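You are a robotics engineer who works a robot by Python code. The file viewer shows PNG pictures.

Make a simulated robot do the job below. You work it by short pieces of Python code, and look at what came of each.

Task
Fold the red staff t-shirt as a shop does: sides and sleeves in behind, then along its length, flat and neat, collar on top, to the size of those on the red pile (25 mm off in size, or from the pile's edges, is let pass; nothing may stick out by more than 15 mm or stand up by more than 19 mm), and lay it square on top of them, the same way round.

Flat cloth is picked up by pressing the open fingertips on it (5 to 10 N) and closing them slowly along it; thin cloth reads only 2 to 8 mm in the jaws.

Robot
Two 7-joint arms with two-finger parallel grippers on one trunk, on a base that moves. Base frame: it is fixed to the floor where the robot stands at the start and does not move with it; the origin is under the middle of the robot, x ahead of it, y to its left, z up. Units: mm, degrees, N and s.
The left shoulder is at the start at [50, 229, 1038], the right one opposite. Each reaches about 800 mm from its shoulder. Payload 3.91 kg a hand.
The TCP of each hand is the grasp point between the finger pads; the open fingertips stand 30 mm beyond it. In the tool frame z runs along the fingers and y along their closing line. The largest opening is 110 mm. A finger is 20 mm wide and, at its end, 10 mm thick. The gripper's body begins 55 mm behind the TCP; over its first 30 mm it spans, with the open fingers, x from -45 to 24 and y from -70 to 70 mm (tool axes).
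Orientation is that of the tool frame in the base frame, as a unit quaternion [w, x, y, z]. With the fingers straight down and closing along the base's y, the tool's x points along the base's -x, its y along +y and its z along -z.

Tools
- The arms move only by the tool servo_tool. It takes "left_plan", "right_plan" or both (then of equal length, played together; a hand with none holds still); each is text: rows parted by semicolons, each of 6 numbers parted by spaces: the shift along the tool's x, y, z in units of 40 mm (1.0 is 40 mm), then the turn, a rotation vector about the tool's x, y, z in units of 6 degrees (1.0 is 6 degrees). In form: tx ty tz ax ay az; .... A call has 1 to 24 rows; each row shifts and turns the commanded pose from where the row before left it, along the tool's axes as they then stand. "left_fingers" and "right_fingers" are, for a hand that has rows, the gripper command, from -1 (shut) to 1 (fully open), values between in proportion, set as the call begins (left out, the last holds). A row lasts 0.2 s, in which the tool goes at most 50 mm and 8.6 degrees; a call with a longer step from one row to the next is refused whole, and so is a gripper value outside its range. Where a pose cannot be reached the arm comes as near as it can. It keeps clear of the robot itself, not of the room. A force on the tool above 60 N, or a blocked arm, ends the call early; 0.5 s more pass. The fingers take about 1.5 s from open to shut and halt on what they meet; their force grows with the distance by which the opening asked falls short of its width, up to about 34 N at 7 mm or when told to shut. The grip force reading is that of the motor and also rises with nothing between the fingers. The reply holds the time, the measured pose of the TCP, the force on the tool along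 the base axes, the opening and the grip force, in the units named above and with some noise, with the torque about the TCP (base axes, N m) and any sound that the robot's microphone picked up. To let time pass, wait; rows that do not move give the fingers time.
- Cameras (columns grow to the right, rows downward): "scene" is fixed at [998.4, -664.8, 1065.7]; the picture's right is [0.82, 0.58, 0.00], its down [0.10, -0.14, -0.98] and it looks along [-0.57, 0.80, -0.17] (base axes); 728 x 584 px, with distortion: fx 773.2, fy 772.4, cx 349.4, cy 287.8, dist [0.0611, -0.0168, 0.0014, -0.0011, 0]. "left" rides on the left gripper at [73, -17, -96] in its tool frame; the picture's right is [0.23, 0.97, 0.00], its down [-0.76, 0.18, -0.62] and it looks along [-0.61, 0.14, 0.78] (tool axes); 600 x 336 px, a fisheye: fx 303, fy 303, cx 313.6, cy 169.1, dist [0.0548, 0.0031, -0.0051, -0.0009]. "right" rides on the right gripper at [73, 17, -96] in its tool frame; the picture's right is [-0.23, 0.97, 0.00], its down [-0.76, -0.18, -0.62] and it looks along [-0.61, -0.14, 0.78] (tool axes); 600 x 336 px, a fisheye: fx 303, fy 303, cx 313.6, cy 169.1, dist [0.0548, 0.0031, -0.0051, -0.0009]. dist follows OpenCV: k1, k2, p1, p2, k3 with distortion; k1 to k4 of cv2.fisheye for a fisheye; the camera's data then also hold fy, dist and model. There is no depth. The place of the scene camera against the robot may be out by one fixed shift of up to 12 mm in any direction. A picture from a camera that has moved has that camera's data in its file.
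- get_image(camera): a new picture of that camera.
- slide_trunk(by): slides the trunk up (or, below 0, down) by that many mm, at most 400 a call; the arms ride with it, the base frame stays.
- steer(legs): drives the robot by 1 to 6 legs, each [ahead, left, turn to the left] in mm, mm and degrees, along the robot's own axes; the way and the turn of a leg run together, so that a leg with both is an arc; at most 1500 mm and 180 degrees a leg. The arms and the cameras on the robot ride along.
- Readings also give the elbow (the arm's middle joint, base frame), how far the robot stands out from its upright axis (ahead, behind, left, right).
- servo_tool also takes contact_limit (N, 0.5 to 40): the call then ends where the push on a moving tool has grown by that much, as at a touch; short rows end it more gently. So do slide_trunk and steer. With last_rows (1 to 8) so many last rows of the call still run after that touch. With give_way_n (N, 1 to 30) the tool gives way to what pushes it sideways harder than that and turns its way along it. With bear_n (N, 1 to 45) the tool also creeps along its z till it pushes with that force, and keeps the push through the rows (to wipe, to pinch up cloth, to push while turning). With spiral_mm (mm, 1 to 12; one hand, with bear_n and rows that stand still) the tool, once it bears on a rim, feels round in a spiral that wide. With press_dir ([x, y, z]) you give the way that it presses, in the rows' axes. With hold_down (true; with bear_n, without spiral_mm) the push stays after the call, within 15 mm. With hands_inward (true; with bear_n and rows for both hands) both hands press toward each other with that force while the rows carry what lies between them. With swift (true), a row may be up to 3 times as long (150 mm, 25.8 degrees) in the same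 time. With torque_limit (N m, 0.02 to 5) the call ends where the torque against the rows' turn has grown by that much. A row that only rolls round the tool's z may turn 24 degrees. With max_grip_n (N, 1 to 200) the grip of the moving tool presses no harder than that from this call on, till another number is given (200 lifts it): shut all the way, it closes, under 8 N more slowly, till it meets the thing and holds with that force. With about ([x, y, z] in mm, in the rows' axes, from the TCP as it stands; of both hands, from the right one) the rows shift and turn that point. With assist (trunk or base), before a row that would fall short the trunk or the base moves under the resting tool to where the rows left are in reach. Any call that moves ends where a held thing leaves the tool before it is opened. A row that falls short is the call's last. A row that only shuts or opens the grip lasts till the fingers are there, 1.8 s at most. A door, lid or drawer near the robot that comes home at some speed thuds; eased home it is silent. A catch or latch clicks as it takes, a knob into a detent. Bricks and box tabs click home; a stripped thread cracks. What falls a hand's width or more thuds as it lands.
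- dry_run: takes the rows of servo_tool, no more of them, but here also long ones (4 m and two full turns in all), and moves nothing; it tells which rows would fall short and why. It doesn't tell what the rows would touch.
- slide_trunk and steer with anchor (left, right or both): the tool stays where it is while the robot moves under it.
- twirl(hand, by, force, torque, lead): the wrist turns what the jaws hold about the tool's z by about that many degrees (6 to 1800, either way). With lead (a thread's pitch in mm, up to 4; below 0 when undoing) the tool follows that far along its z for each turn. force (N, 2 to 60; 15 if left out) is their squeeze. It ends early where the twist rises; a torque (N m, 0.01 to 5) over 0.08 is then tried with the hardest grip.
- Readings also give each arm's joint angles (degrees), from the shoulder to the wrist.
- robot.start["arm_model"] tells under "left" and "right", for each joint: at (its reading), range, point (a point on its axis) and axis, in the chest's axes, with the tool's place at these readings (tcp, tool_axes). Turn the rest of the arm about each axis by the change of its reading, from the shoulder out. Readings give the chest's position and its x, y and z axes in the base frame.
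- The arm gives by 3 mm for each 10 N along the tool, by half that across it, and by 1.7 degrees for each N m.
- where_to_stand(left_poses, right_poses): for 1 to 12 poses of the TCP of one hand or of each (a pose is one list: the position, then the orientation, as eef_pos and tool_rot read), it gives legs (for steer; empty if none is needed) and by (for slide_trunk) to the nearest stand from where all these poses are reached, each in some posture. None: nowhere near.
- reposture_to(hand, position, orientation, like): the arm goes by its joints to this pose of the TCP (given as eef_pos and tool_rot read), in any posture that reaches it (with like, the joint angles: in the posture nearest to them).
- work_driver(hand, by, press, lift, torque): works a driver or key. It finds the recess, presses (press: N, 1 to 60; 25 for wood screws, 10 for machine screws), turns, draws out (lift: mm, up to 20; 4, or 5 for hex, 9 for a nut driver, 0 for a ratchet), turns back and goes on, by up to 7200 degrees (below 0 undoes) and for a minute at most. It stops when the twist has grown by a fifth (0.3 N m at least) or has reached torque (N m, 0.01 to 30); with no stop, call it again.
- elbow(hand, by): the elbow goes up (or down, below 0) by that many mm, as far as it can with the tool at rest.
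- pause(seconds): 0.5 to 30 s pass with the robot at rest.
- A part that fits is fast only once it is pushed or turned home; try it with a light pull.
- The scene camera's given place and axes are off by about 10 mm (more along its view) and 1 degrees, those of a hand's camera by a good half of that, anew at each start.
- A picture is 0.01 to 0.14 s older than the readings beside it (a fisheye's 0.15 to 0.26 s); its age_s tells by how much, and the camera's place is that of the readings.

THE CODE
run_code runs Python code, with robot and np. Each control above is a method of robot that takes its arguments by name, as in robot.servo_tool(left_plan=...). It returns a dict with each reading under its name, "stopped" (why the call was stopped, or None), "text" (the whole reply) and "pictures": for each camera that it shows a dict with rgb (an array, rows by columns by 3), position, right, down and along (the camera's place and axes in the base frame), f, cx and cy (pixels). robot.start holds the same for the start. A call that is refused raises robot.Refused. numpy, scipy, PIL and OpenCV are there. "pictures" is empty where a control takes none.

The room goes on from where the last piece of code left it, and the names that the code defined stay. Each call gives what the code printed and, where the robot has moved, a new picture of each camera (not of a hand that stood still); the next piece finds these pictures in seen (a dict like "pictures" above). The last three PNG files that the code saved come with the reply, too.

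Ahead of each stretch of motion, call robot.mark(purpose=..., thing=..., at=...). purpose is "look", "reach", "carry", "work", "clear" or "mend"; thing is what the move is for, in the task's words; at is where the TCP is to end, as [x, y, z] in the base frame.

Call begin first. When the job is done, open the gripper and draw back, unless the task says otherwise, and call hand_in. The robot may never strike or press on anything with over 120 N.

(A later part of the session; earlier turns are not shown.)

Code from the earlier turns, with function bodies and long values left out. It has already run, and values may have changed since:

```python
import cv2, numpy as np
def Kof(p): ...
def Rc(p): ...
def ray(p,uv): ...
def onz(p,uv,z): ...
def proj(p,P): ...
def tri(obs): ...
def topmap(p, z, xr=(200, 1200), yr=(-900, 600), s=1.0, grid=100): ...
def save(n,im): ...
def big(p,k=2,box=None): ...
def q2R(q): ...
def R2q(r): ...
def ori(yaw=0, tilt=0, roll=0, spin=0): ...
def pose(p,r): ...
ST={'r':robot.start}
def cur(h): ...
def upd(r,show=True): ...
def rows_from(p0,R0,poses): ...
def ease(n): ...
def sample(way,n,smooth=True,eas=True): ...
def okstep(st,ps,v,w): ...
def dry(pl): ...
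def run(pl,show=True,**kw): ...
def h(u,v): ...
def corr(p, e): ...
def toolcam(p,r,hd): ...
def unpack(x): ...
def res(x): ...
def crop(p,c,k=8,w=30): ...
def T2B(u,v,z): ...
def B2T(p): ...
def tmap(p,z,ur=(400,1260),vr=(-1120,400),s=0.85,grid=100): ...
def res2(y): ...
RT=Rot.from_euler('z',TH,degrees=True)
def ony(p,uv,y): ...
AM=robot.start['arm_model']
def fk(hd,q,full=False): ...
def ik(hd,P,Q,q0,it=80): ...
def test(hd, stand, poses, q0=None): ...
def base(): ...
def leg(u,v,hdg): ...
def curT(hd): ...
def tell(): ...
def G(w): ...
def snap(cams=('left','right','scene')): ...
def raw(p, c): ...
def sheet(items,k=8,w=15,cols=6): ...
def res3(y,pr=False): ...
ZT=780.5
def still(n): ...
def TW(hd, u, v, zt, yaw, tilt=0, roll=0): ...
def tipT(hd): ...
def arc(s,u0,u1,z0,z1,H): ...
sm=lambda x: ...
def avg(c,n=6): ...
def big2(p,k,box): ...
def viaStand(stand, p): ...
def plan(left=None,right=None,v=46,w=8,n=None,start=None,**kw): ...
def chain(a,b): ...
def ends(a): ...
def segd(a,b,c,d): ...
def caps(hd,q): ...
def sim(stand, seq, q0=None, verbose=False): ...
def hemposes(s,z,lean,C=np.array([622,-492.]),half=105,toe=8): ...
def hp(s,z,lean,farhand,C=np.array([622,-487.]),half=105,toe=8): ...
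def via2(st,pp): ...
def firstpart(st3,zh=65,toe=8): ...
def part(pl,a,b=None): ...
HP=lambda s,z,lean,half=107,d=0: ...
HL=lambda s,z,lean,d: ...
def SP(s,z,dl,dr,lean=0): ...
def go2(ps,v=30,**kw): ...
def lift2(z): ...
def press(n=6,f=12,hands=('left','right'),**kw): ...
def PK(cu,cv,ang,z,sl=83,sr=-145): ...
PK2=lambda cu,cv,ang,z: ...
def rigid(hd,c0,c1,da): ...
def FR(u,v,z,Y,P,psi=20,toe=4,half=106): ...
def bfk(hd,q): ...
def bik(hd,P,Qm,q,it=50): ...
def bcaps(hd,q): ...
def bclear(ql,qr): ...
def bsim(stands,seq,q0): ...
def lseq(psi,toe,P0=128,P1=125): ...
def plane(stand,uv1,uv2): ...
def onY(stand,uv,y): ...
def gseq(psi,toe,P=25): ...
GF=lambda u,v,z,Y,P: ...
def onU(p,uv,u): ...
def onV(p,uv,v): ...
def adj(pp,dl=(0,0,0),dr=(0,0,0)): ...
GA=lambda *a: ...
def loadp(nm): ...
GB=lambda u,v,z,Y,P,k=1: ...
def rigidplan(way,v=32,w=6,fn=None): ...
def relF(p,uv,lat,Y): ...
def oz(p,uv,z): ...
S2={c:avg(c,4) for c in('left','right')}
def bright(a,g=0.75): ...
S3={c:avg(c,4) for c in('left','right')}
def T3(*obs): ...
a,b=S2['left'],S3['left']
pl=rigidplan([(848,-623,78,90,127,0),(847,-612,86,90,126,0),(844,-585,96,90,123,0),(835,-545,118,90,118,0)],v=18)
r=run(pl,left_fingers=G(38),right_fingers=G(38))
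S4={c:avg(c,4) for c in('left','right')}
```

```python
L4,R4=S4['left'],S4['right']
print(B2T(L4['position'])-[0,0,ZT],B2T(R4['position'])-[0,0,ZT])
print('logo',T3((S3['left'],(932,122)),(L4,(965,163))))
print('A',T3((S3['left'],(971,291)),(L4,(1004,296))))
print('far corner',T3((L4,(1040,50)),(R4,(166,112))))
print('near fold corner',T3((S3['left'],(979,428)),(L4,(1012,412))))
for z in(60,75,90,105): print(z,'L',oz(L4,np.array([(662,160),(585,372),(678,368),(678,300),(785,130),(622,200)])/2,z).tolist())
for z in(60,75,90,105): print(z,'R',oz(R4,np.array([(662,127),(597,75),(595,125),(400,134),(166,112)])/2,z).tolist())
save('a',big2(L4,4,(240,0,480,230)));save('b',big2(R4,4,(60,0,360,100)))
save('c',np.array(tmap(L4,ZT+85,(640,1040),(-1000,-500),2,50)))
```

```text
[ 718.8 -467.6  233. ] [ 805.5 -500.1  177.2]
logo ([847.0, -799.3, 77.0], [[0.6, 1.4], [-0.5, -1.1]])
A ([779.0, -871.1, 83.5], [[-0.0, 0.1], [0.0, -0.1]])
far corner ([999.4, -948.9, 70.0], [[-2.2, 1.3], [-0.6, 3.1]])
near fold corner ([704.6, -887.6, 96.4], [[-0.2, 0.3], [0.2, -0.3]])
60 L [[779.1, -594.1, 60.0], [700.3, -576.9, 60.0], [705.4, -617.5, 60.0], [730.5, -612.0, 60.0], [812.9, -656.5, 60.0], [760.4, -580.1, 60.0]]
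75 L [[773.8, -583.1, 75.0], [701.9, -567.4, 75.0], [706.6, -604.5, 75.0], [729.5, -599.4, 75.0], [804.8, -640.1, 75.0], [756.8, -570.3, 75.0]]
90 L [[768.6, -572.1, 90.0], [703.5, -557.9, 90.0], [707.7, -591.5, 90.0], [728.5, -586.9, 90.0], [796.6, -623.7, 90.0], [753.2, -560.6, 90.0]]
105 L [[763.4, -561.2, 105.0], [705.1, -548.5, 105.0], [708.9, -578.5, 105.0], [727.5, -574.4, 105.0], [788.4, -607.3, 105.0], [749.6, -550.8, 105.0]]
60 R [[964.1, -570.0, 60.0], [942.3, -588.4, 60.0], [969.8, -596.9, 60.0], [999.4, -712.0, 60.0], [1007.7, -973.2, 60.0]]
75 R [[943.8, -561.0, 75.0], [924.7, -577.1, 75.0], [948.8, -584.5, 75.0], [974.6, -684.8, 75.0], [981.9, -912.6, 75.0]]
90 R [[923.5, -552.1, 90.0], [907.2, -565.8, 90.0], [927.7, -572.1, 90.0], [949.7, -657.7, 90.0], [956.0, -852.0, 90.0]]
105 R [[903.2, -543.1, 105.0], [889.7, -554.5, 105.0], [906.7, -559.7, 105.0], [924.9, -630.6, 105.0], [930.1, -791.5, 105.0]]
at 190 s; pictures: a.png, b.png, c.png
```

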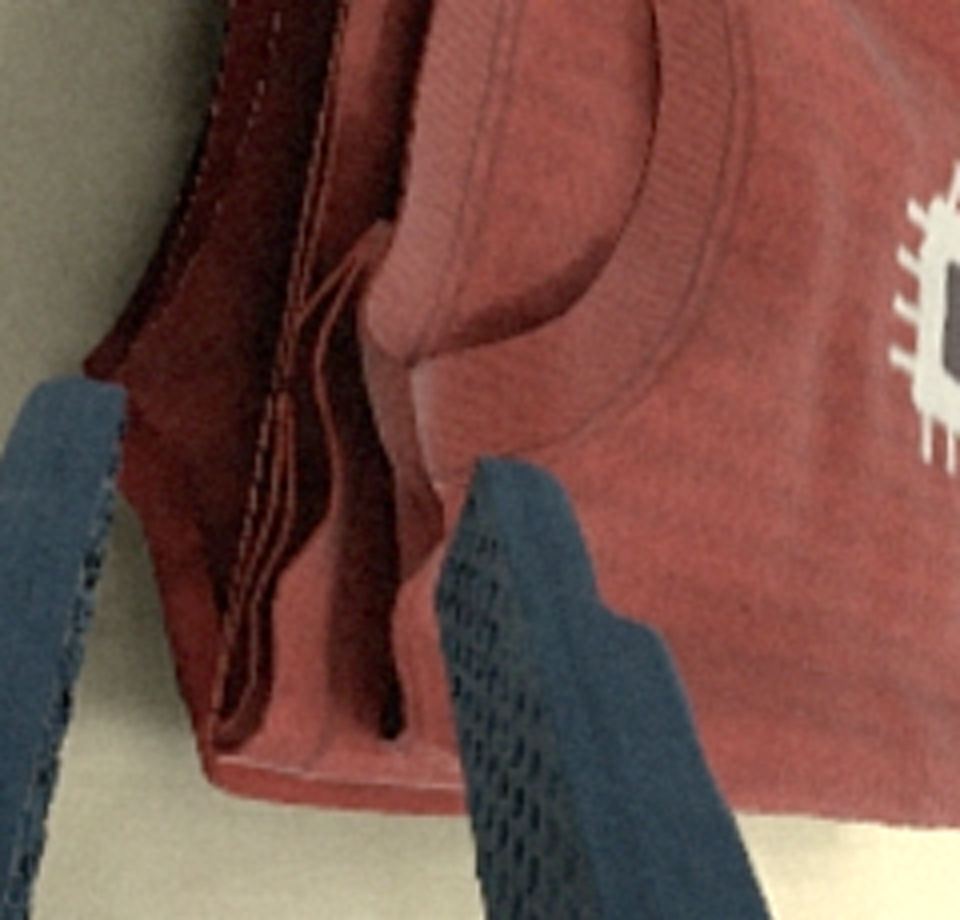

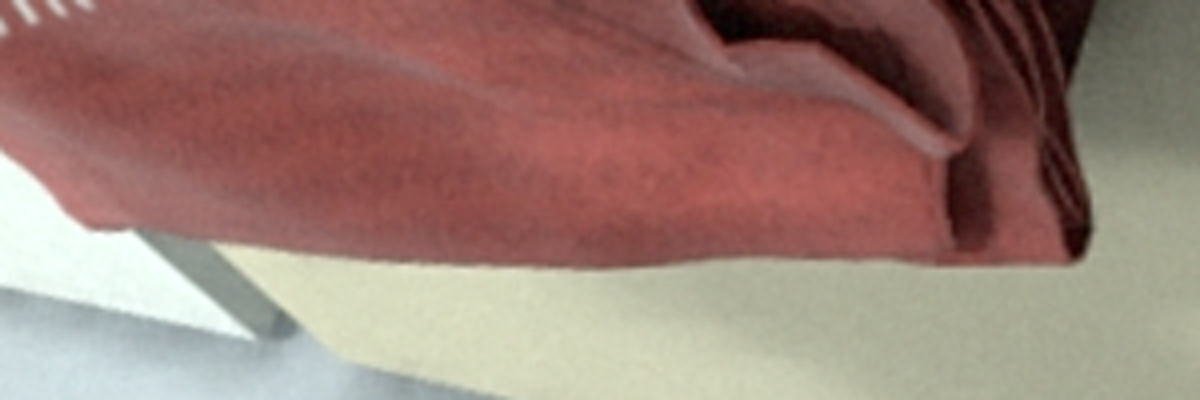

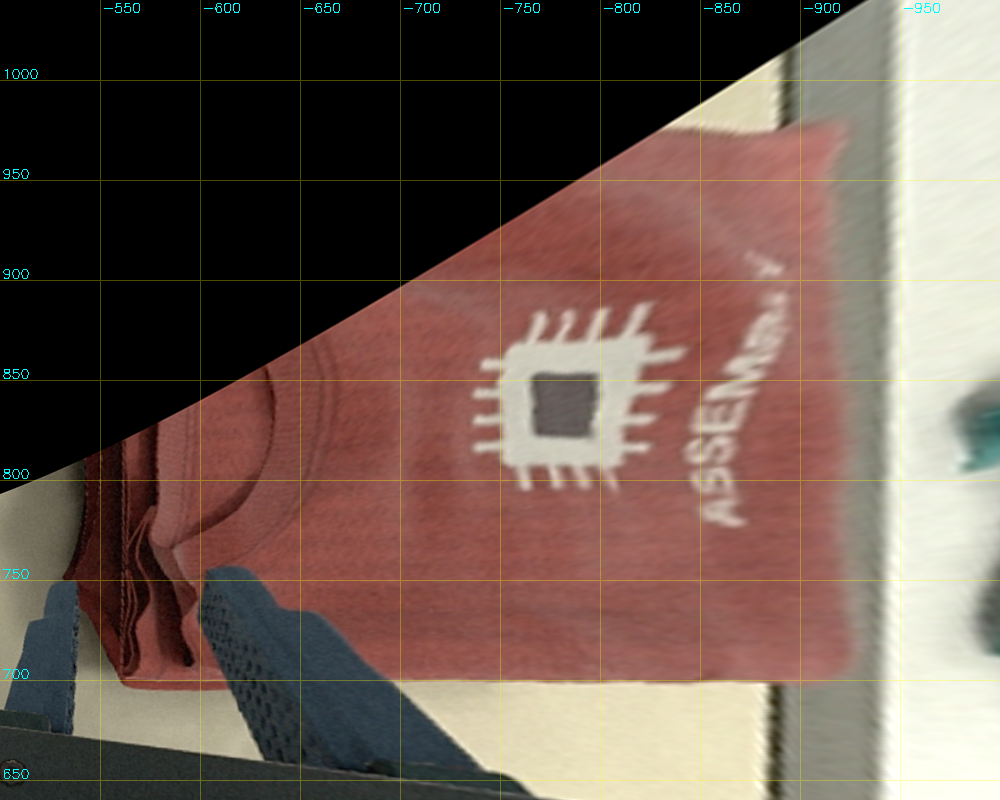

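```python
print(AM['left']['range'],AM['right']['range'])
tell()
for yl in(-90,-60,-30,0):
    pl=plan(left=[TW('left',720,-560,200,(-150+yl)/2,10),TW('left',735,-600,235,yl,0)],right=[TW('right',880,-640,215,20,8),TW('right',745,-830,235,10,0)])
    print(yl,len(pl['left'][1])); r=dry(pl)
```

```text
[[-66.0, 170.0], [-23.0, 147.0], [-147.0, 147.0], [2.0, 144.0], [-164.0, 164.0], [-115.0, 115.0], [-172.0, 172.0]] [[-66.0, 170.0], [-23.0, 147.0], [-147.0, 147.0], [2.0, 144.0], [-164.0, 164.0], [-115.0, 115.0], [-172.0, 172.0]]
left uvz [ 716.9 -533.8  918.5] z-axis [0.591, -0.377, -0.713] yaw -160.8 elbow [ 402.2 -249.8 1116.9]
right uvz [ 919.  -532.5  921.9] z-axis [0.504, -0.406, -0.762] yaw 15.4 elbow [ 650.1 -690.9 1136. ]
base [ 262.7 -707.7   27.5]
-90 14
every row is in reach
-60 18
every row is in reach
-30 21
left hand would fall short: row 21 (row 21: the arm would meet the robot's body; short by 4.0 mm and 4.0 degrees; the last pose is in reach with the trunk moved by -150.0 mm; with assist the robot looks for a place from which the rows are in reach)
0 24
left hand would fall short: row 11, 12 (row 11: the arm would meet the robot's body; short by 8.0 mm and 9.0 degrees; the last pose is in reach with the trunk moved by -150.0 mm; with assist the robot looks for a place from which the rows are in reach)
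at 190 s; pictures: scene
```

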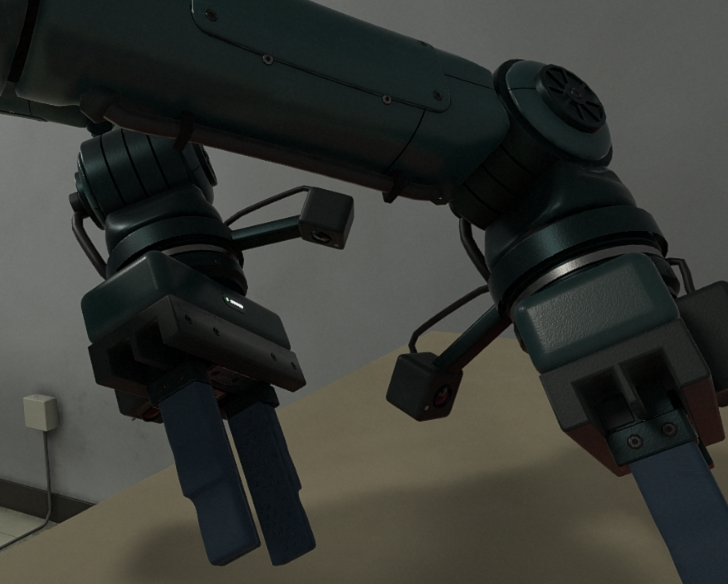

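```python
def vcam(hd,pose):
    p_,o=pose; s=S4[hd]; P0,o0=cur4[hd]; M=o*o0.inv(); q=dict(s)
    q['position']=p_+M.apply(np.array(s['position'])-P0)
    for k in('right','down','along'): q[k]=M.apply(s[k])
    return q
cur4={hd:cur(hd) for hd in('left','right')}
C=np.array([T2B(u,v,ZT+z) for u,v,z in[(700,-590,70),(770,-555,80),(910,-555,80),(980,-590,70),(980,-912,80),(703,-912,80),(840,-775,85)]])
for hd,ps in(('left',TW('left',745,-560,215,-65,12)),('left',TW('left',760,-560,235,-70,12)),('right',TW('right',725,-790,225,10,3)),('right',TW('right',735,-810,235,15,3))):
    print(hd,np.round(proj(vcam(hd,ps),C)).astype(int).tolist())
pl=plan(left=[TW('left',735,-535,185,-120,22),TW('left',760,-560,235,-70,12)],right=[TW('right',880,-610,205,15,15),TW('right',735,-810,235,15,3)])
print(len(pl['left'][1])); r=dry(pl)
print(sim((262.7,-707.7,27.5,1169),list(zip(pl['left'][1],pl['right'][1]))))
```

```text
left [[253, 10], [345, 29], [447, 113], [453, 153], [303, 249], [156, 193], [276, 190]]
left [[243, -1], [331, 9], [442, 86], [456, 128], [317, 238], [169, 187], [283, 176]]
right [[520, 15], [535, 82], [499, 175], [461, 205], [245, 222], [187, 27], [340, 141]]
right [[530, 23], [537, 88], [496, 176], [456, 204], [243, 207], [209, 1], [349, 130]]
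17
every row is in reach
(np.float64(0.006749667933671233), np.float64(18.912664031608827), np.float64(0.5367742815700396), np.float64(32.00912054419102), {'left': array([102.2,  -1.7, -98.2,  60.3, -68. ,  79.1, 142.7]), 'right': array([ 109.6,   73.4,  -98.2,  122.8,  -82.2,   94.5, -118.2])})
at 190 s; pictures: scene
```

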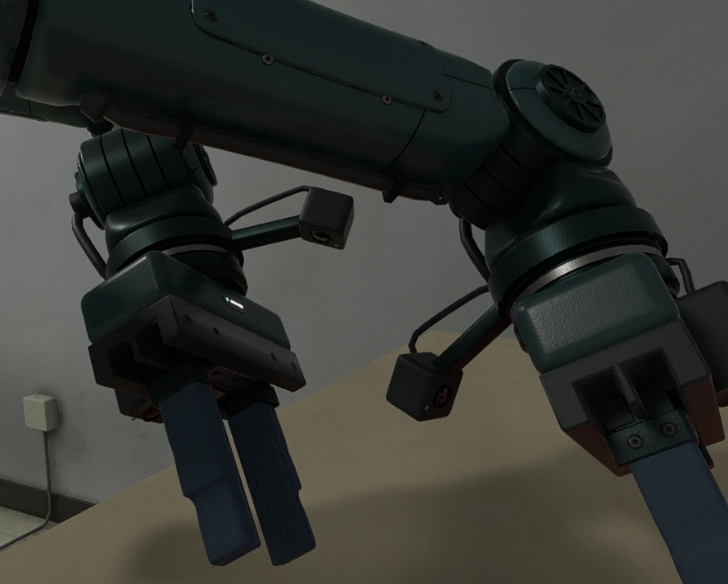

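```python
st=(262.7,-707.7,27.5,1169)
pl=plan(left=[TW('left',725,-525,170,-135,28),TW('left',750,-555,225,-70,13)],right=[TW('right',900,-620,200,15,18),TW('right',730,-800,232,12,4)])
seq=[(cur('left'),cur('right'))]+list(zip(pl['left'][1],pl['right'][1]))
q0={hd:ST['r'][hd+'_joint angles'] for hd in('left','right')}
ER,MG,CL,QS=bsim([st],seq,q0)
print(np.round(CL[:,0]),np.round(MG[:,0]),np.round(ER[:,0],1))
print([round(tp,0) for tp in [ (B2T(p_)[2]+30*o.apply([0,0,1])[2]-ZT) for p_,o in pl['right'][1]]])
for hd in('left','right'): print(hd,np.round(proj(vcam(hd,pl[hd][1][-1]),C)).astype(int).tolist())
r=dry(pl)
```

```text
[ 34.  44.  51.  41.  27.  20.  24.  37.  52.  54.  58.  69.  81.  95. 110. 126. 136. 146. 151. 152.] [ 6. 10. 15. 20. 23. 26. 29. 27. 22. 16. 10. 13. 16. 19. 21. 23. 24. 25. 22. 20.] [0. 0. 0. 0. 0. 0. 0. 0. 0. 0. 0. 0. 0. 0. 0. 0. 0. 0. 0. 0.]
[np.float64(125.0), np.float64(137.0), np.float64(150.0), np.float64(162.0), np.float64(174.0), np.float64(184.0), np.float64(193.0), np.float64(199.0), np.float64(205.0), np.float64(210.0), np.float64(214.0), np.float64(219.0), np.float64(223.0), np.float64(226.0), np.float64(229.0), np.float64(231.0), np.float64(233.0), np.float64(233.0), np.float64(234.0)]
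left [[249, 10], [338, 21], [449, 97], [460, 137], [320, 241], [173, 192], [288, 183]]
right [[524, 13], [536, 80], [497, 170], [459, 199], [245, 211], [197, 11], [345, 131]]
every row is in reach
at 190 s; pictures: scene
```

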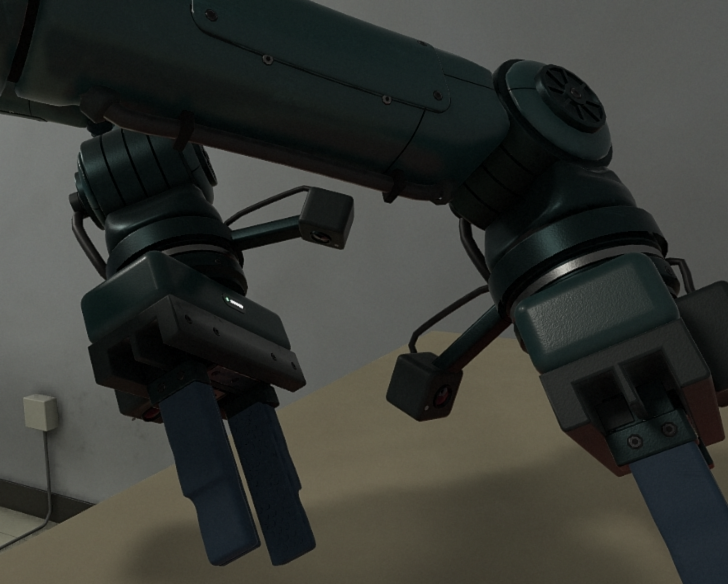

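```python
robot.mark(purpose='reach',thing='red staff t-shirt on the pile (to pat it flat)',at=[float(x) for x in pl['right'][1][-1][0]])
n=len(pl['left'][1]); k=11
pa={h:(pl[h][0],pl[h][1][:k]) for h in pl}; pb={h:(pl[h][1][k-1],pl[h][1][k:]) for h in pl}
r=run(pa,False,left_fingers=1,right_fingers=1)
S5={c:avg(c,4) for c in('left','right')}
r=run(pb)
S6={c:avg(c,6) for c in('left','right')}
save('a',np.vstack([big2(S5['left'],1.6,(0,0,600,280)),big2(S5['right'],1.6,(0,0,600,280))]))
save('b',big2(S6['left'],2,(0,0,600,336)));save('c',big2(S6['right'],2,(0,0,600,336)))
```

```text
t 194.6 stopped None base [342.0, -673.0, 34.1] chest [341.3, -672.6, 1169.5]
  left [806.1, -459.7, 1033.9] [0.096, 0.523, 0.845, -0.06] F [0.8, 0.0, -0.1] w 109.8 g 0.0 J [102.3, 1.4, -100.1, 65.4, -67.1, 75.8, 143.9]
  right [814.7, -712.4, 1045.5] [0.033, -0.161, 0.986, 0.005] F [-0.1, 0.0, -0.1] w 109.8 g 0.1 J [116.0, 71.4, -105.9, 124.1, -81.9, 91.4, -112.9]
at 195 s; pictures: scene, right, left, a.png, b.png, c.png
```

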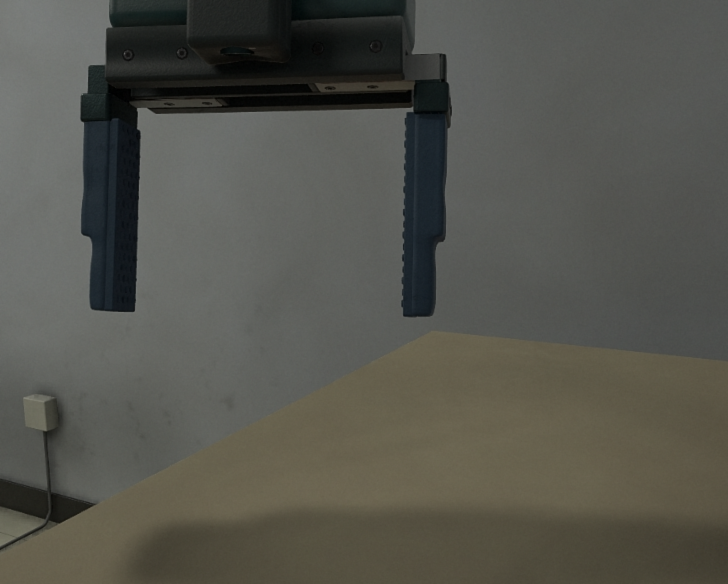

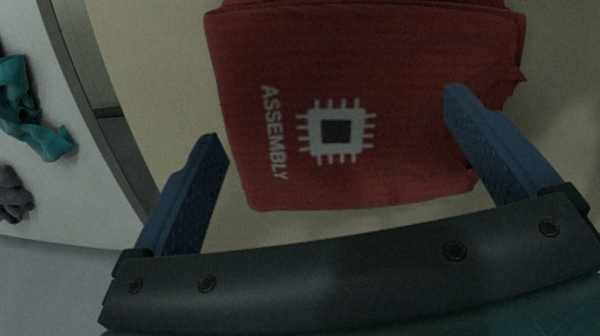

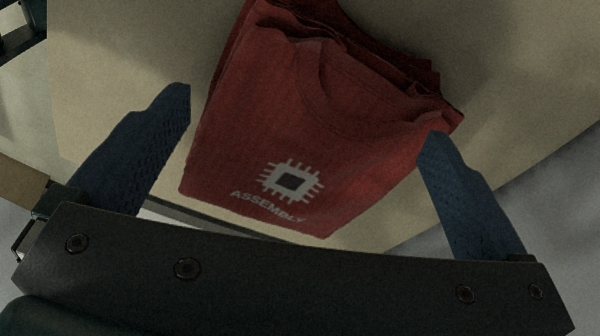

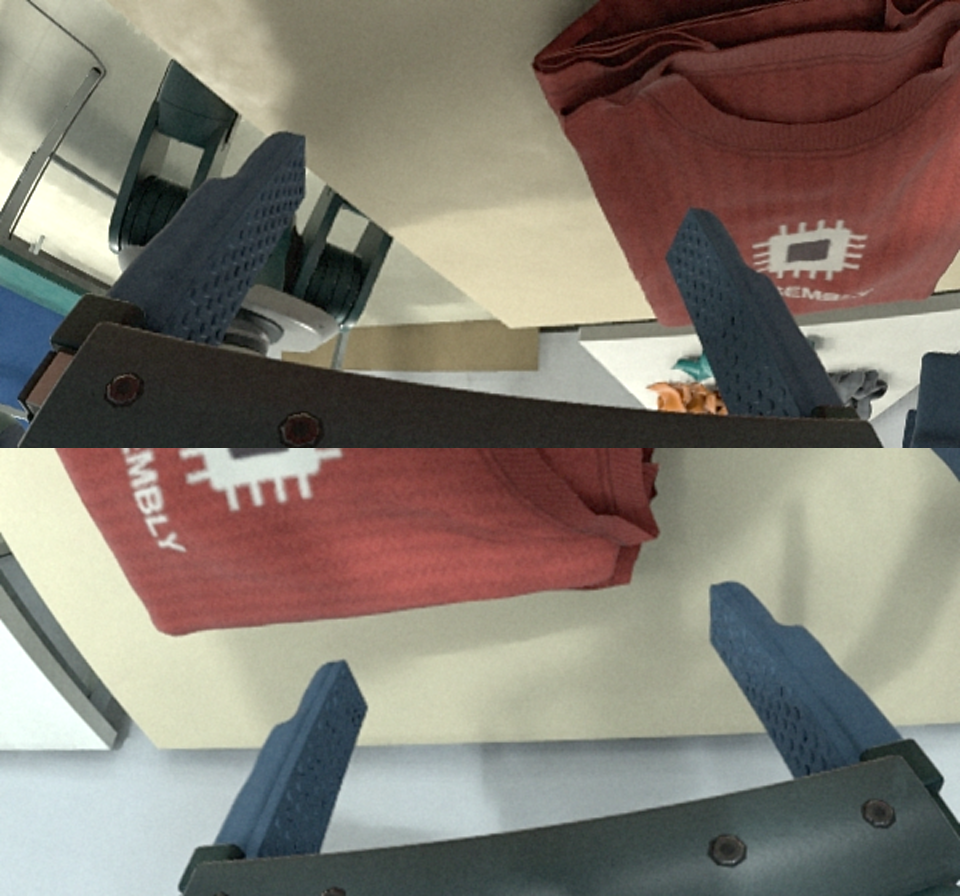

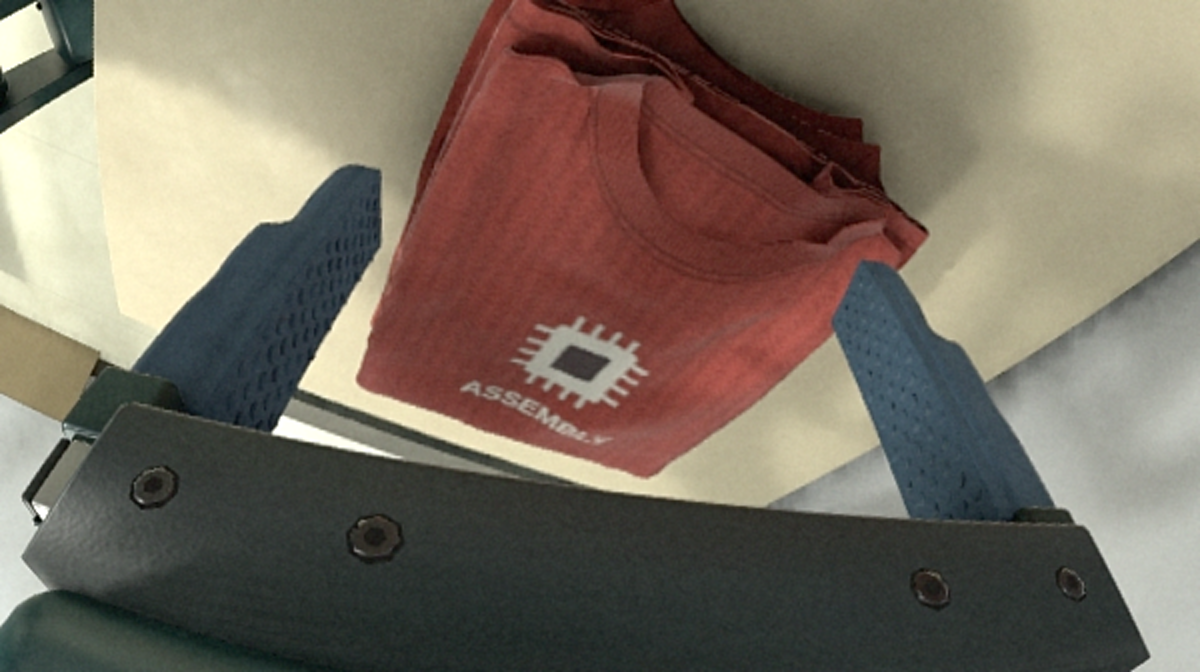

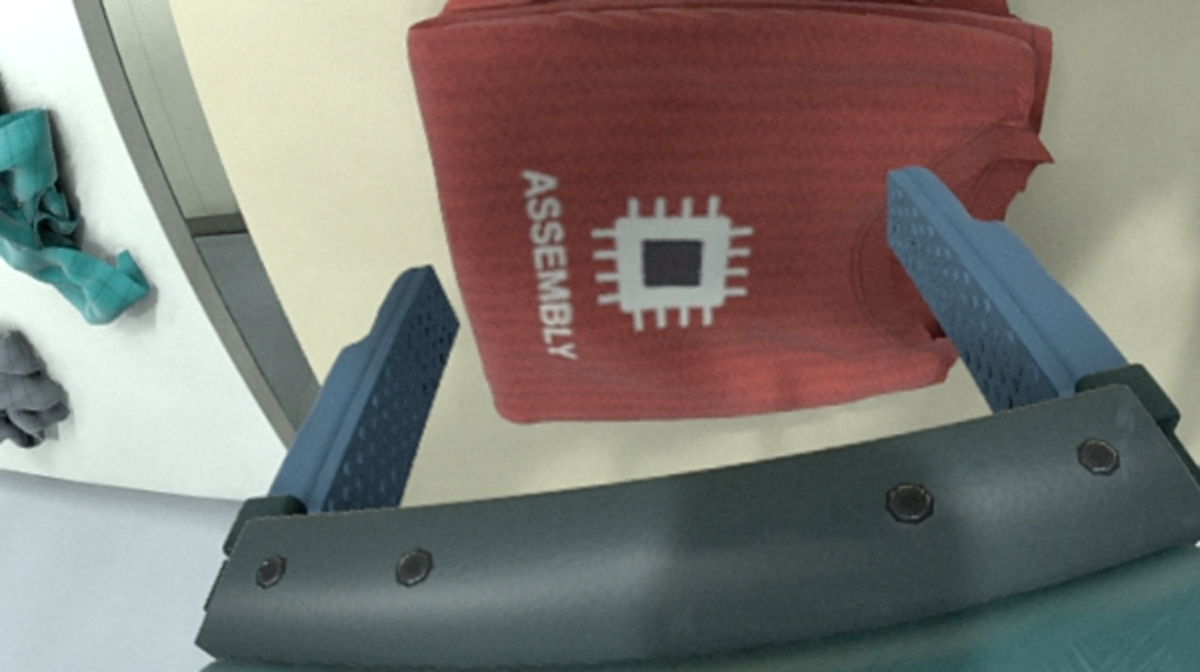

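```python
L5,R5,L6,R6=S5['left'],S5['right'],S6['left'],S6['right']
for nm,q in(('L5',L5),('R5',R5),('L6',L6),('R6',R6)): print(nm,np.round(B2T(q['position'])-[0,0,ZT]))
print('logo',T3((L6,(582,362)),(R6,(672,263))),T3((L4,(965,163)),(L5,(810*1.25,250*1.25)),(L6,(582,362))))
print('A',T3((L6,(462,391)),(R6,(556,173))))
print('Y',T3((L6,(610,437)),(R6,(575,359))),T3((R5,(185*1.25,(550-448)*1.25)),(R6,(575,359))))
print('far fold corner',T3((L6,(648,475)),(R6,(510,420)),(R5,(168*1.25,(632-448)*1.25))))
print('near fold corner',T3((L6,(360,383)),(R6,(410,30))))
def mp(q,z,ur=(660,1020),vr=(-960,-520),s=2.2): return np.array(tmap(q,ZT+z,ur,vr,s,50))
save('a',mp(L6,80));save('b',mp(R6,80));save('c',mp(R5,80))
```

```text
L5 [ 787. -426.  256.]
R5 [ 771. -675.  320.]
L6 [ 705. -471.  327.]
R6 [ 646. -806.  357.]
logo ([848.8, -784.6, 74.5], [[-0.2, -0.3], [-0.0, 0.4]]) ([856.7, -802.6, 66.6], [[-6.6, -7.2], [-5.9, 3.7], [-0.8, 3.3]])
A ([781.7, -843.2, 92.5], [[-0.7, -0.8], [-0.1, 1.6]])
Y ([908.0, -844.0, 89.0], [[0.2, 0.4], [0.0, -0.6]]) ([904.1, -843.2, 93.1], [[-0.3, 0.8], [0.2, -0.6]])
far fold corner ([977.0, -897.6, 80.5], [[-0.8, -0.3], [-0.0, -0.3], [0.8, 1.4]])
near fold corner ([710.5, -907.0, 78.0], [[-1.5, -1.1], [-0.1, 3.1]])
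at 195 s; pictures: a.png, b.png, c.png
```

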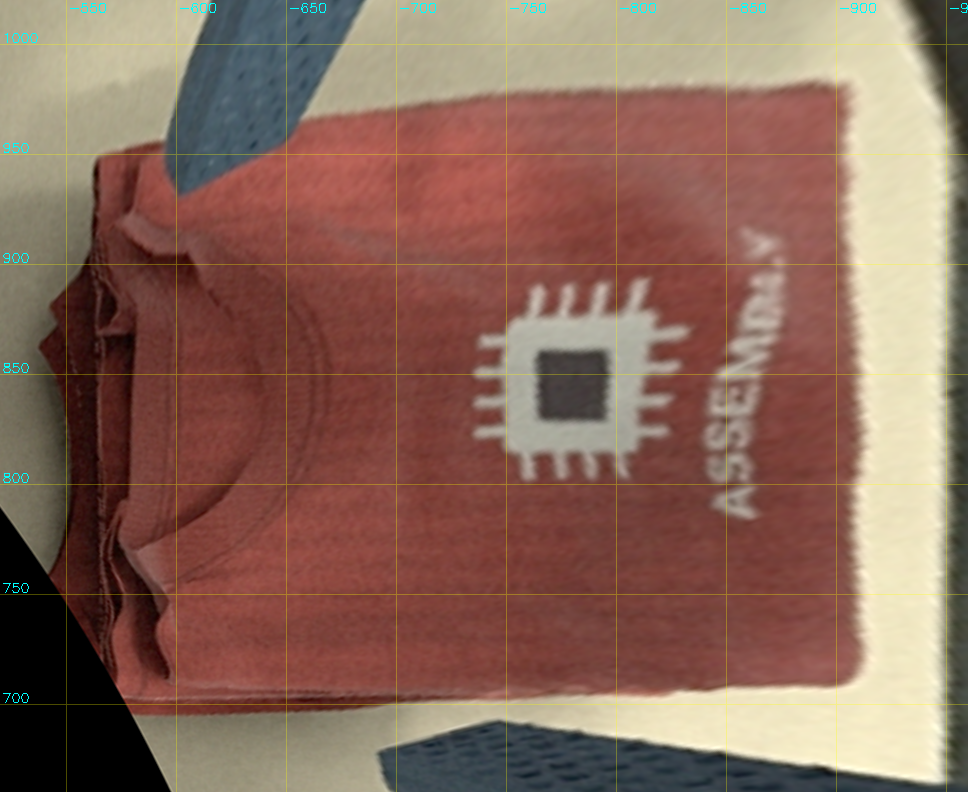

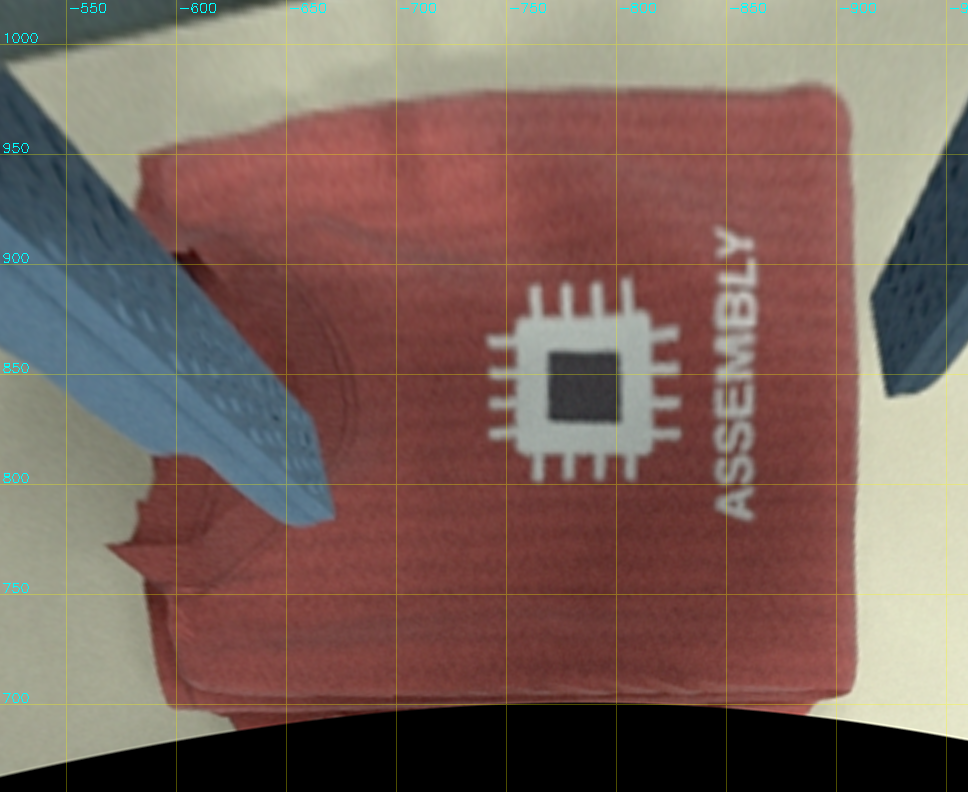

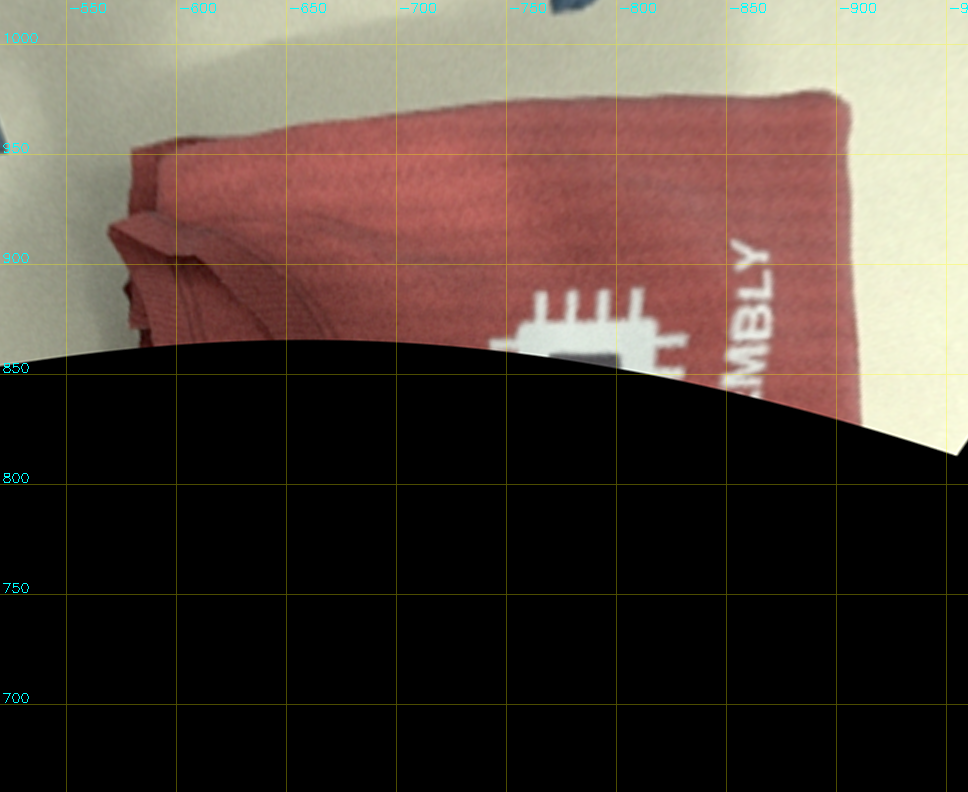

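```python
def samp(q,U,V,Z):
    P=np.stack([U.ravel(),V.ravel(),np.broadcast_to(Z,U.shape).ravel()+ZT],1); P=RT.apply(P)
    uv=proj(q,P).astype('float32'); a=np.array(q['rgb'],'float32'); g=np.log(a.sum(2)+6)
    im=cv2.remap(g,uv[:,0].reshape(U.shape),uv[:,1].reshape(U.shape),cv2.INTER_CUBIC,borderValue=np.nan)
    return im
print(np.allclose(RT.apply([[800,-700,850]])[0],T2B(800,-700,850)))
def sweep(qa,qb,ur=(690,995),vr=(-925,-545),zs=np.arange(50,112,1.5),win=9,hp=5,lp=1.0):
    U,V=np.meshgrid(np.arange(ur[1],ur[0],-1.),np.arange(vr[1],vr[0],-1.),indexing='ij'); N=[]
    for z in zs:
        ab=[]
        for q in(qa,qb):
            im=samp(q,U,V,z); m=np.isfinite(im); im=np.where(m,im,np.nanmean(im)).astype('float32')
            ab.append((cv2.GaussianBlur(im,(0,0),lp)-cv2.GaussianBlur(im,(0,0),hp))*m)
        a,b=ab; f=lambda x: cv2.GaussianBlur(x,(0,0),win)
        N.append(f(a*b)/np.sqrt(f(a*a)*f(b*b)+1e-12))
    N=np.array(N); return U,V,zs[N.argmax(0)],N.max(0)
def table(U,V,H,Q,thr=0.5,du=20,dv=20):
    print('   u\\v',' '.join('%4d'%v for v in V[0,5::dv]))
    for i in range(5,U.shape[0],du): print('%6d'%U[i,0],' '.join(('%4d'%H[i,j] if Q[i,j]>thr else '   .') for j in range(5,U.shape[1],dv)))
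U,V,H,Q=sweep(L6,R6); table(U,V,H,Q)
U,V,H,Q=sweep(L6,R5); table(U,V,H,Q)
save('a',big2(L6,4,(230,0,480,150))); save('b',big2(L5,4,(320,0,600,110)))
```

```text
True
   u\v -550 -570 -590 -610 -630 -650 -670 -690 -710 -730 -750 -770 -790 -810 -830 -850 -870 -890 -910
   990    .    .    .    .    .    .    .    .   86   81   81   81   83   80   75   69   77   80   83
   970    .    .   71    .    .    .   87   89   89   87   87   84   84   83   78   78   77   80   80
   950    .    .   72    .    .    .   89   87   89   89   89   89   89   87   89   84   81   78   78
   930    .    .    .    .    .   84   84   77   75   80   87   87   87    .   89   89    .   77   77
   910    .    .   65   77   75   74    .   77   78   78   80   80   81   84   89   89   87   78   78
   890    .    .    .   75    .    .    .   77   78   78   80   80   69   83   90   89   89    .   78
   870    .    .    .    .    .    .    .   74   77   77   77   78   80   81   81   87   87  102  102
   850    .    .    .    .    .    .    .    .   75   75   75   75   75   75   78   80   83   80  101
   830    .    .    .    .    .    .    .   74   75   75   75   77   75   75   75   78   80   80   80
   810    .    .    .    .    .    .    .   74   75   75   77   77   77   77   77   78   78   80   80
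   790    .    .    .    .    .    .    .   74   74   75   77   77   77   77   78   80   80   80   80
   770    .    .    .    .   72    .    .   74   74   74   75   78   80   78   78   80   80   80   80
   750    .    .   75   77   71   69   69   71   72   75   77   77   77   77   78   77    .   80   80
   730    .    .   75   75   74   71   77   74   75   75   84    .    .    .    .    .    .   81   81
   710    .    .    .    .   56    .   77   77   75   74    .    .    .    .    .   92    .    .   53
   u\v -550 -570 -590 -610 -630 -650 -670 -690 -710 -730 -750 -770 -790 -810 -830 -850 -870 -890 -910
   990   56   57   59    .    .    .    .    .   89   90   92   92   92   92   92   92   93   89    .
   970   56   56   68    .    .    .    .   98   99   99   96   95   93   95   93   99   95   89   80
   950   57    .   69    .    .  101   98  101   99   99   96   95   95   95   93   98    .   78   78
   930    .    .    .    .    .  105  101  107  107   99  101    .    .    .    .    .    .    .   77
   910    .    .   77   75   72    .    .   83   89   96   98    .    .    .    .    .    .    .   78
   890    .    .    .   72   72    .    .    .   86    .   77   95   77   80    .    .    .    .   78
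   870    .    .   69    .    .    .    .    .    .    .    .   95   77   78    .    .    .   81   78
   850    .    .    .    .    .    .    .    .    .    .    .    .    .    .    .    .    .   80   78
   830    .    .    .    .    .    .    .    .    .    .    .    .    .    .    .    .    .    .   80
   810    .    .    .    .    .    .    .    .    .    .    .    .    .    .    .    .    .    .    .
   790    .    .    .    .    .    .    .    .    .    .    .    .    .    .    .    .    .    .    .
   770    .    .    .    .    .    .    .    .    .    .    .    .    .    .    .    .    .    .    .
   750    .    .    .    .    .    .    .    .    .    .    .    .    .    .    .    .    .    .    .
   730    .    .    .    .    .    .    .    .    .    .    .    .    .    .    .    .    .    .    .
   710    .    .    .    .    .    .    .    .    .    .    .    .    .    .    .    .    .    .    .
at 195 s; pictures: a.png, b.png
```

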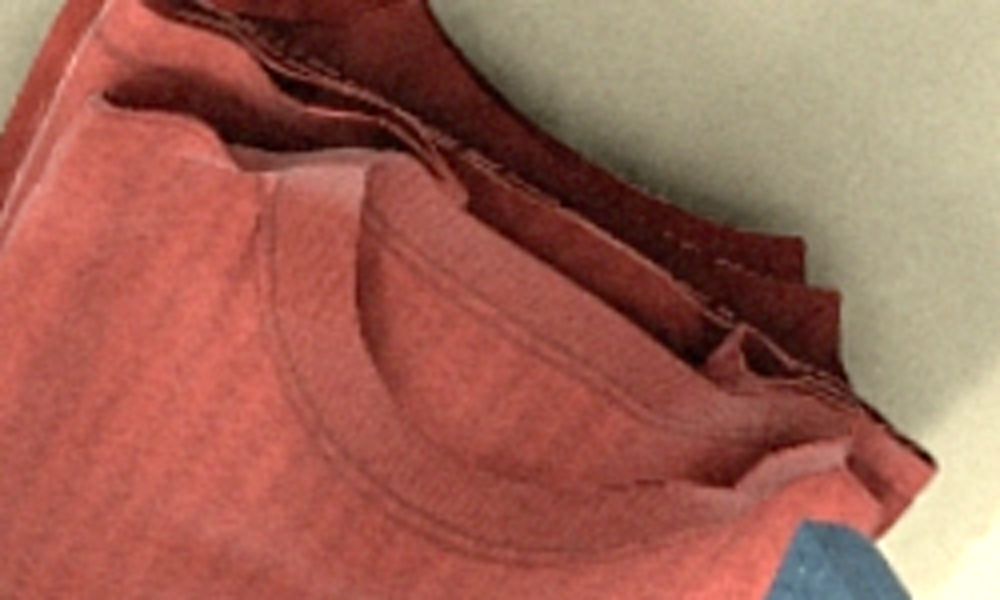

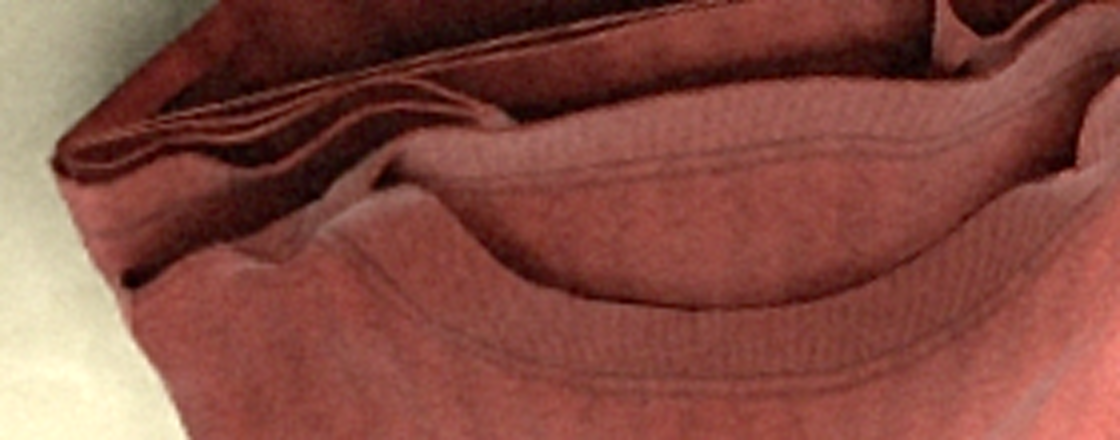

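```python
def T1(*obs):
    X,e=tri([(p_,np.array(uv,float)) for p_,uv in obs]); return np.round(B2T(X)-[0,0,ZT],1).tolist(),[x.tolist() for x in e]
print('near hem',T1((L5,(333.75,40.5)),(L4,(293,187)),(R6,(525,15))))
print('near shoulder',T1((L5,(352.5,73.75)),(L4,(340,185)),(L6,(255,24.5))),T1((L6,(255,24.5)),(R6,(515,22))))
print('far hem',T1((L6,(463.75,115.75)),(R4,(332,63.75)),(R5,(395,84))))
print('far shoulder',T1((R4,(296,62.5)),(R5,(382.5,82.5))))
print('near neck',T1((L6,(321,41.5)),(R6,(526,80))), T1((L5,(420,41)),(L4,(343,90)),(R6,(526,80))))
print('far neck',T1((L6,(442,110)),(R4,(296,38)),(R5,(411,56))))
save('a',big2(R6,6,(440,0,560,120))); save('b',big2(R5,6,(320,0,440,110)))
import glob; print(sorted(glob.glob('*'))[-60:])
```

```text
near hem ([704.7, -578.5, 53.3], [[-6.7, 4.5], [-2.5, -8.6], [-1.6, 0.1]])
near shoulder ([711.4, -609.8, 63.4], [[-5.5, 2.0], [-4.6, -9.3], [-2.9, 3.3]]) ([711.1, -600.8, 71.8], [[-1.0, -0.7], [-0.3, 1.0]])
far hem ([966.0, -570.0, 60.0], [[0.2, -0.6], [-0.6, 1.5], [-0.4, -0.6]])
far shoulder ([955.3, -588.6, 71.6], [[0.4, 1.5], [-0.4, -0.9]])
near neck ([767.2, -577.2, 89.3], [[0.0, 0.0], [0.0, -0.0]]) ([771.8, -577.0, 85.7], [[-11.2, 10.0], [-9.4, -11.8], [-2.8, 2.2]])
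far neck ([914.4, -571.0, 85.4], [[-0.4, -0.3], [0.3, 1.4], [-0.2, -0.2]])
['a.png', 'b.png', 'b_left.png', 'b_right.png', 'c.png', 'm_left.png', 'm_right.png', 'm_scene.png', 'now.json', 'p_L1.png', 'p_R1.png', 'pics', 'pile0.png', 'pile1.png', 'pile2.png', 'printed.txt', 's_left.png', 's_right.png', 's_scene.png', 'tips.png']
at 195 s; pictures: a.png, b.png
```

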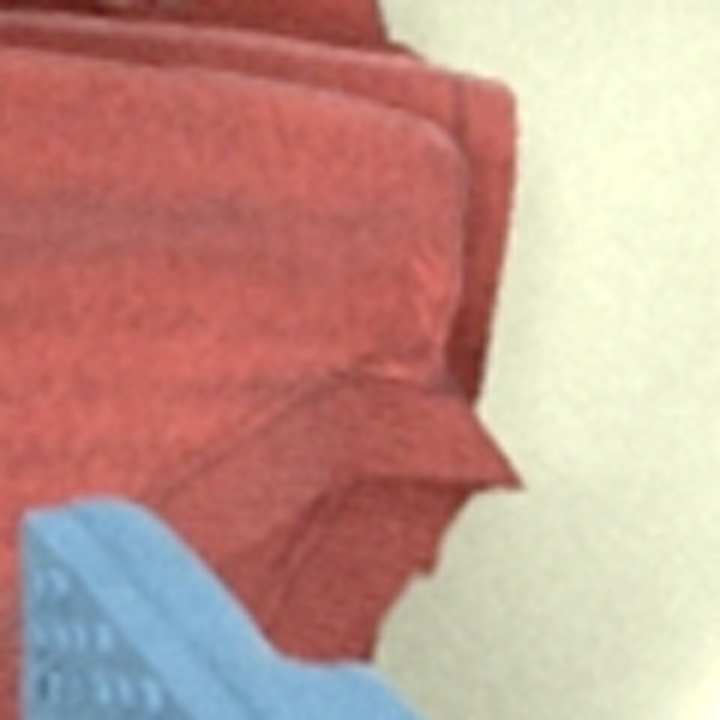

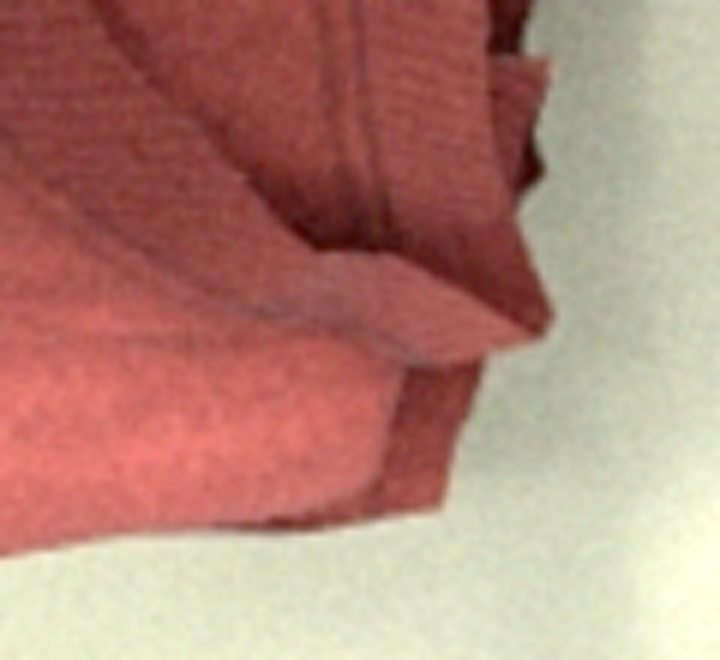

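```python
print('near hem',T1((L4,(293,187)),(R6,(525,15))))
q0={hd:ST['r'][hd+'_joint angles'] for hd in('left','right')}
for yl,tl,yr,tr in((-90,0,90,15),(-90,0,75,15),(-100,0,80,12)):
    pl=plan(left=[TW('left',748,-605,140,yl,tl+4),TW('left',748,-618,58,yl,tl)],right=[TW('right',890,-670,190,(yr+12)*0.62,tr*0.7),TW('right',925,-612,120,yr,tr),TW('right',925,-608,58,yr,tr)])
    seq=[(cur('left'),cur('right'))]+list(zip(pl['left'][1],pl['right'][1]))+[(TW('left',748,-585,50,yl,tl),TW('right',925,-578,50,yr,tr))]
    ER,MG,CL,QS=bsim([st],seq,q0)
    print(yl,yr,len(seq),np.round(CL[:,0]),np.round(MG[:,0]),np.round(ER[:,0].max(),1),np.round(QS[-1,0]))
    r=dry(pl)
```

```text
near hem ([701.4, -579.4, 57.7], [[1.0, -2.8], [0.7, -1.7]])
-90 90 15 [153. 141. 121.  97.  78.  65.  53.  41.  35.  36.  40.  41.  35.  30.  31.] [20. 22. 20. 19. 17. 15.  5.  1.  1.  1.  1.  1.  1.  1.  1.] 144.2 [  76.  -12.  -92.   50. -101.   82.  126.   77.   27.  -89.   53.  -90.   64. -171.]
right hand would fall short: row 7, 8, 9, 10, 11 (row 7: joint 7 at its end (1 is at the shoulder); short by 11.0 mm and 3.0 degrees; another posture of the arm reaches the last pose; with assist the robot looks for a place from which the rows are in reach)
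-90 75 13 [153. 139. 113.  85.  66.  50.  38.  32.  33.  34.  30.  28.  27.] [20. 22. 20. 18. 16. 14.  3.  1.  1.  1.  1.  1.  1.] 95.0 [  76.  -12.  -92.   50. -101.   82.  126.   79.   27.  -94.   55.  -90.   61. -171.]
right hand would fall short: row 7, 8, 9 (row 7: joint 7 at its end (1 is at the shoulder); short by 21.0 mm and 5.0 degrees; another posture of the arm reaches the last pose; with assist the robot looks for a place from which the rows are in reach)
-100 80 14 [153. 141. 119.  95.  75.  57.  41.  29.  26.  31.  35.  28.  23.  24.] [20. 22. 20. 19. 17. 15.  5.  1.  1.  1.  1.  1.  1.  1.] 113.4 [  76.  -12.  -92.   50. -101.   82.  116.   79.   25.  -93.   52.  -90.   65. -171.]
right hand would fall short: row 7, 8, 9, 10 (row 7: joint 7 at its end (1 is at the shoulder); short by 10.0 mm and 3.0 degrees; another posture of the arm reaches the last pose; with assist the robot looks for a place from which the rows are in reach)
at 195 s; pictures: scene
```

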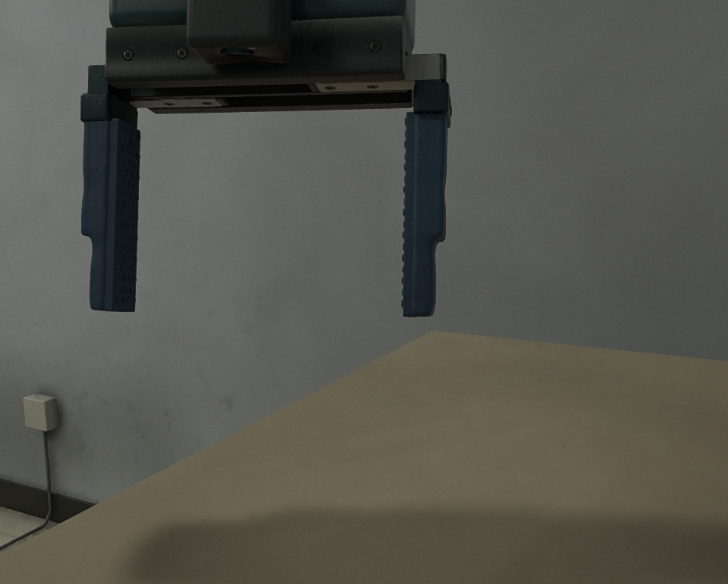

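```python
for yl,tl,yr,tr in((-90,0,-90,-15),(-90,0,-90,-10),(-90,0,-80,-15)):
    pl=plan(left=[TW('left',745,-600,150,yl,tl+4),TW('left',748,-618,58,yl,tl)],right=[TW('right',890,-700,200,(yr+12)*0.62,tr*0.3),TW('right',925,-618,125,yr,tr),TW('right',925,-608,58,yr,tr)])
    seq=[(cur('left'),cur('right'))]+list(zip(pl['left'][1],pl['right'][1]))+[(TW('left',748,-585,50,yl,tl),TW('right',925,-578,50,yr,tr))]
    ER,MG,CL,QS=bsim([st],seq,q0)
    print(yl,yr,len(seq),np.round(CL[:,0]),np.round(MG[:,0]),np.round(ER[:,0].max(),1),np.round(QS[-1,0]))
    pl2={'left':(pl['left'][0],pl['left'][1]+[seq[-1][0]]),'right':(pl['right'][0],pl['right'][1]+[seq[-1][1]])}
    r=dry(pl2)
```

```text
-90 -90 18 [153. 145. 132. 119. 108.  83.  66.  58.  59.  65.  79.  73.  63.  54.  46.  37.  35.  35.] [20. 22. 21. 20. 19. 18. 16. 15. 14. 13. 12. 11. 10.  9.  8.  6.  6. 11.] 0.0 [  76.  -12.  -92.   50. -101.   82.  126.   78.   22.  -90.   41.  -84.   68.  -45.]
every row is in reach
-90 -90 18 [153. 145. 132. 118. 108.  82.  64.  55.  55.  62.  75.  70.  60.  52.  45.  36.  33.  34.] [20. 22. 21. 20. 19. 18. 16. 15. 14. 13. 12. 11. 10.  9.  8.  6.  6. 11.] 0.0 [  76.  -12.  -92.   50. -101.   82.  126.   79.   17.  -91.   36.  -86.   71.  -45.]
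every row is in reach
-90 -80 17 [153. 145. 130. 116. 103.  78.  62.  56.  58.  68.  81.  70.  61.  52.  44.  41.  42.] [20. 22. 21. 20. 18. 17. 16. 15. 14. 12. 11. 10.  9.  8.  7.  6. 11.] 0.0 [  76.  -12.  -92.   50. -101.   82.  126.   78.   19.  -90.   35.  -81.   70.  -59.]
every row is in reach
at 195 s; pictures: scene
```

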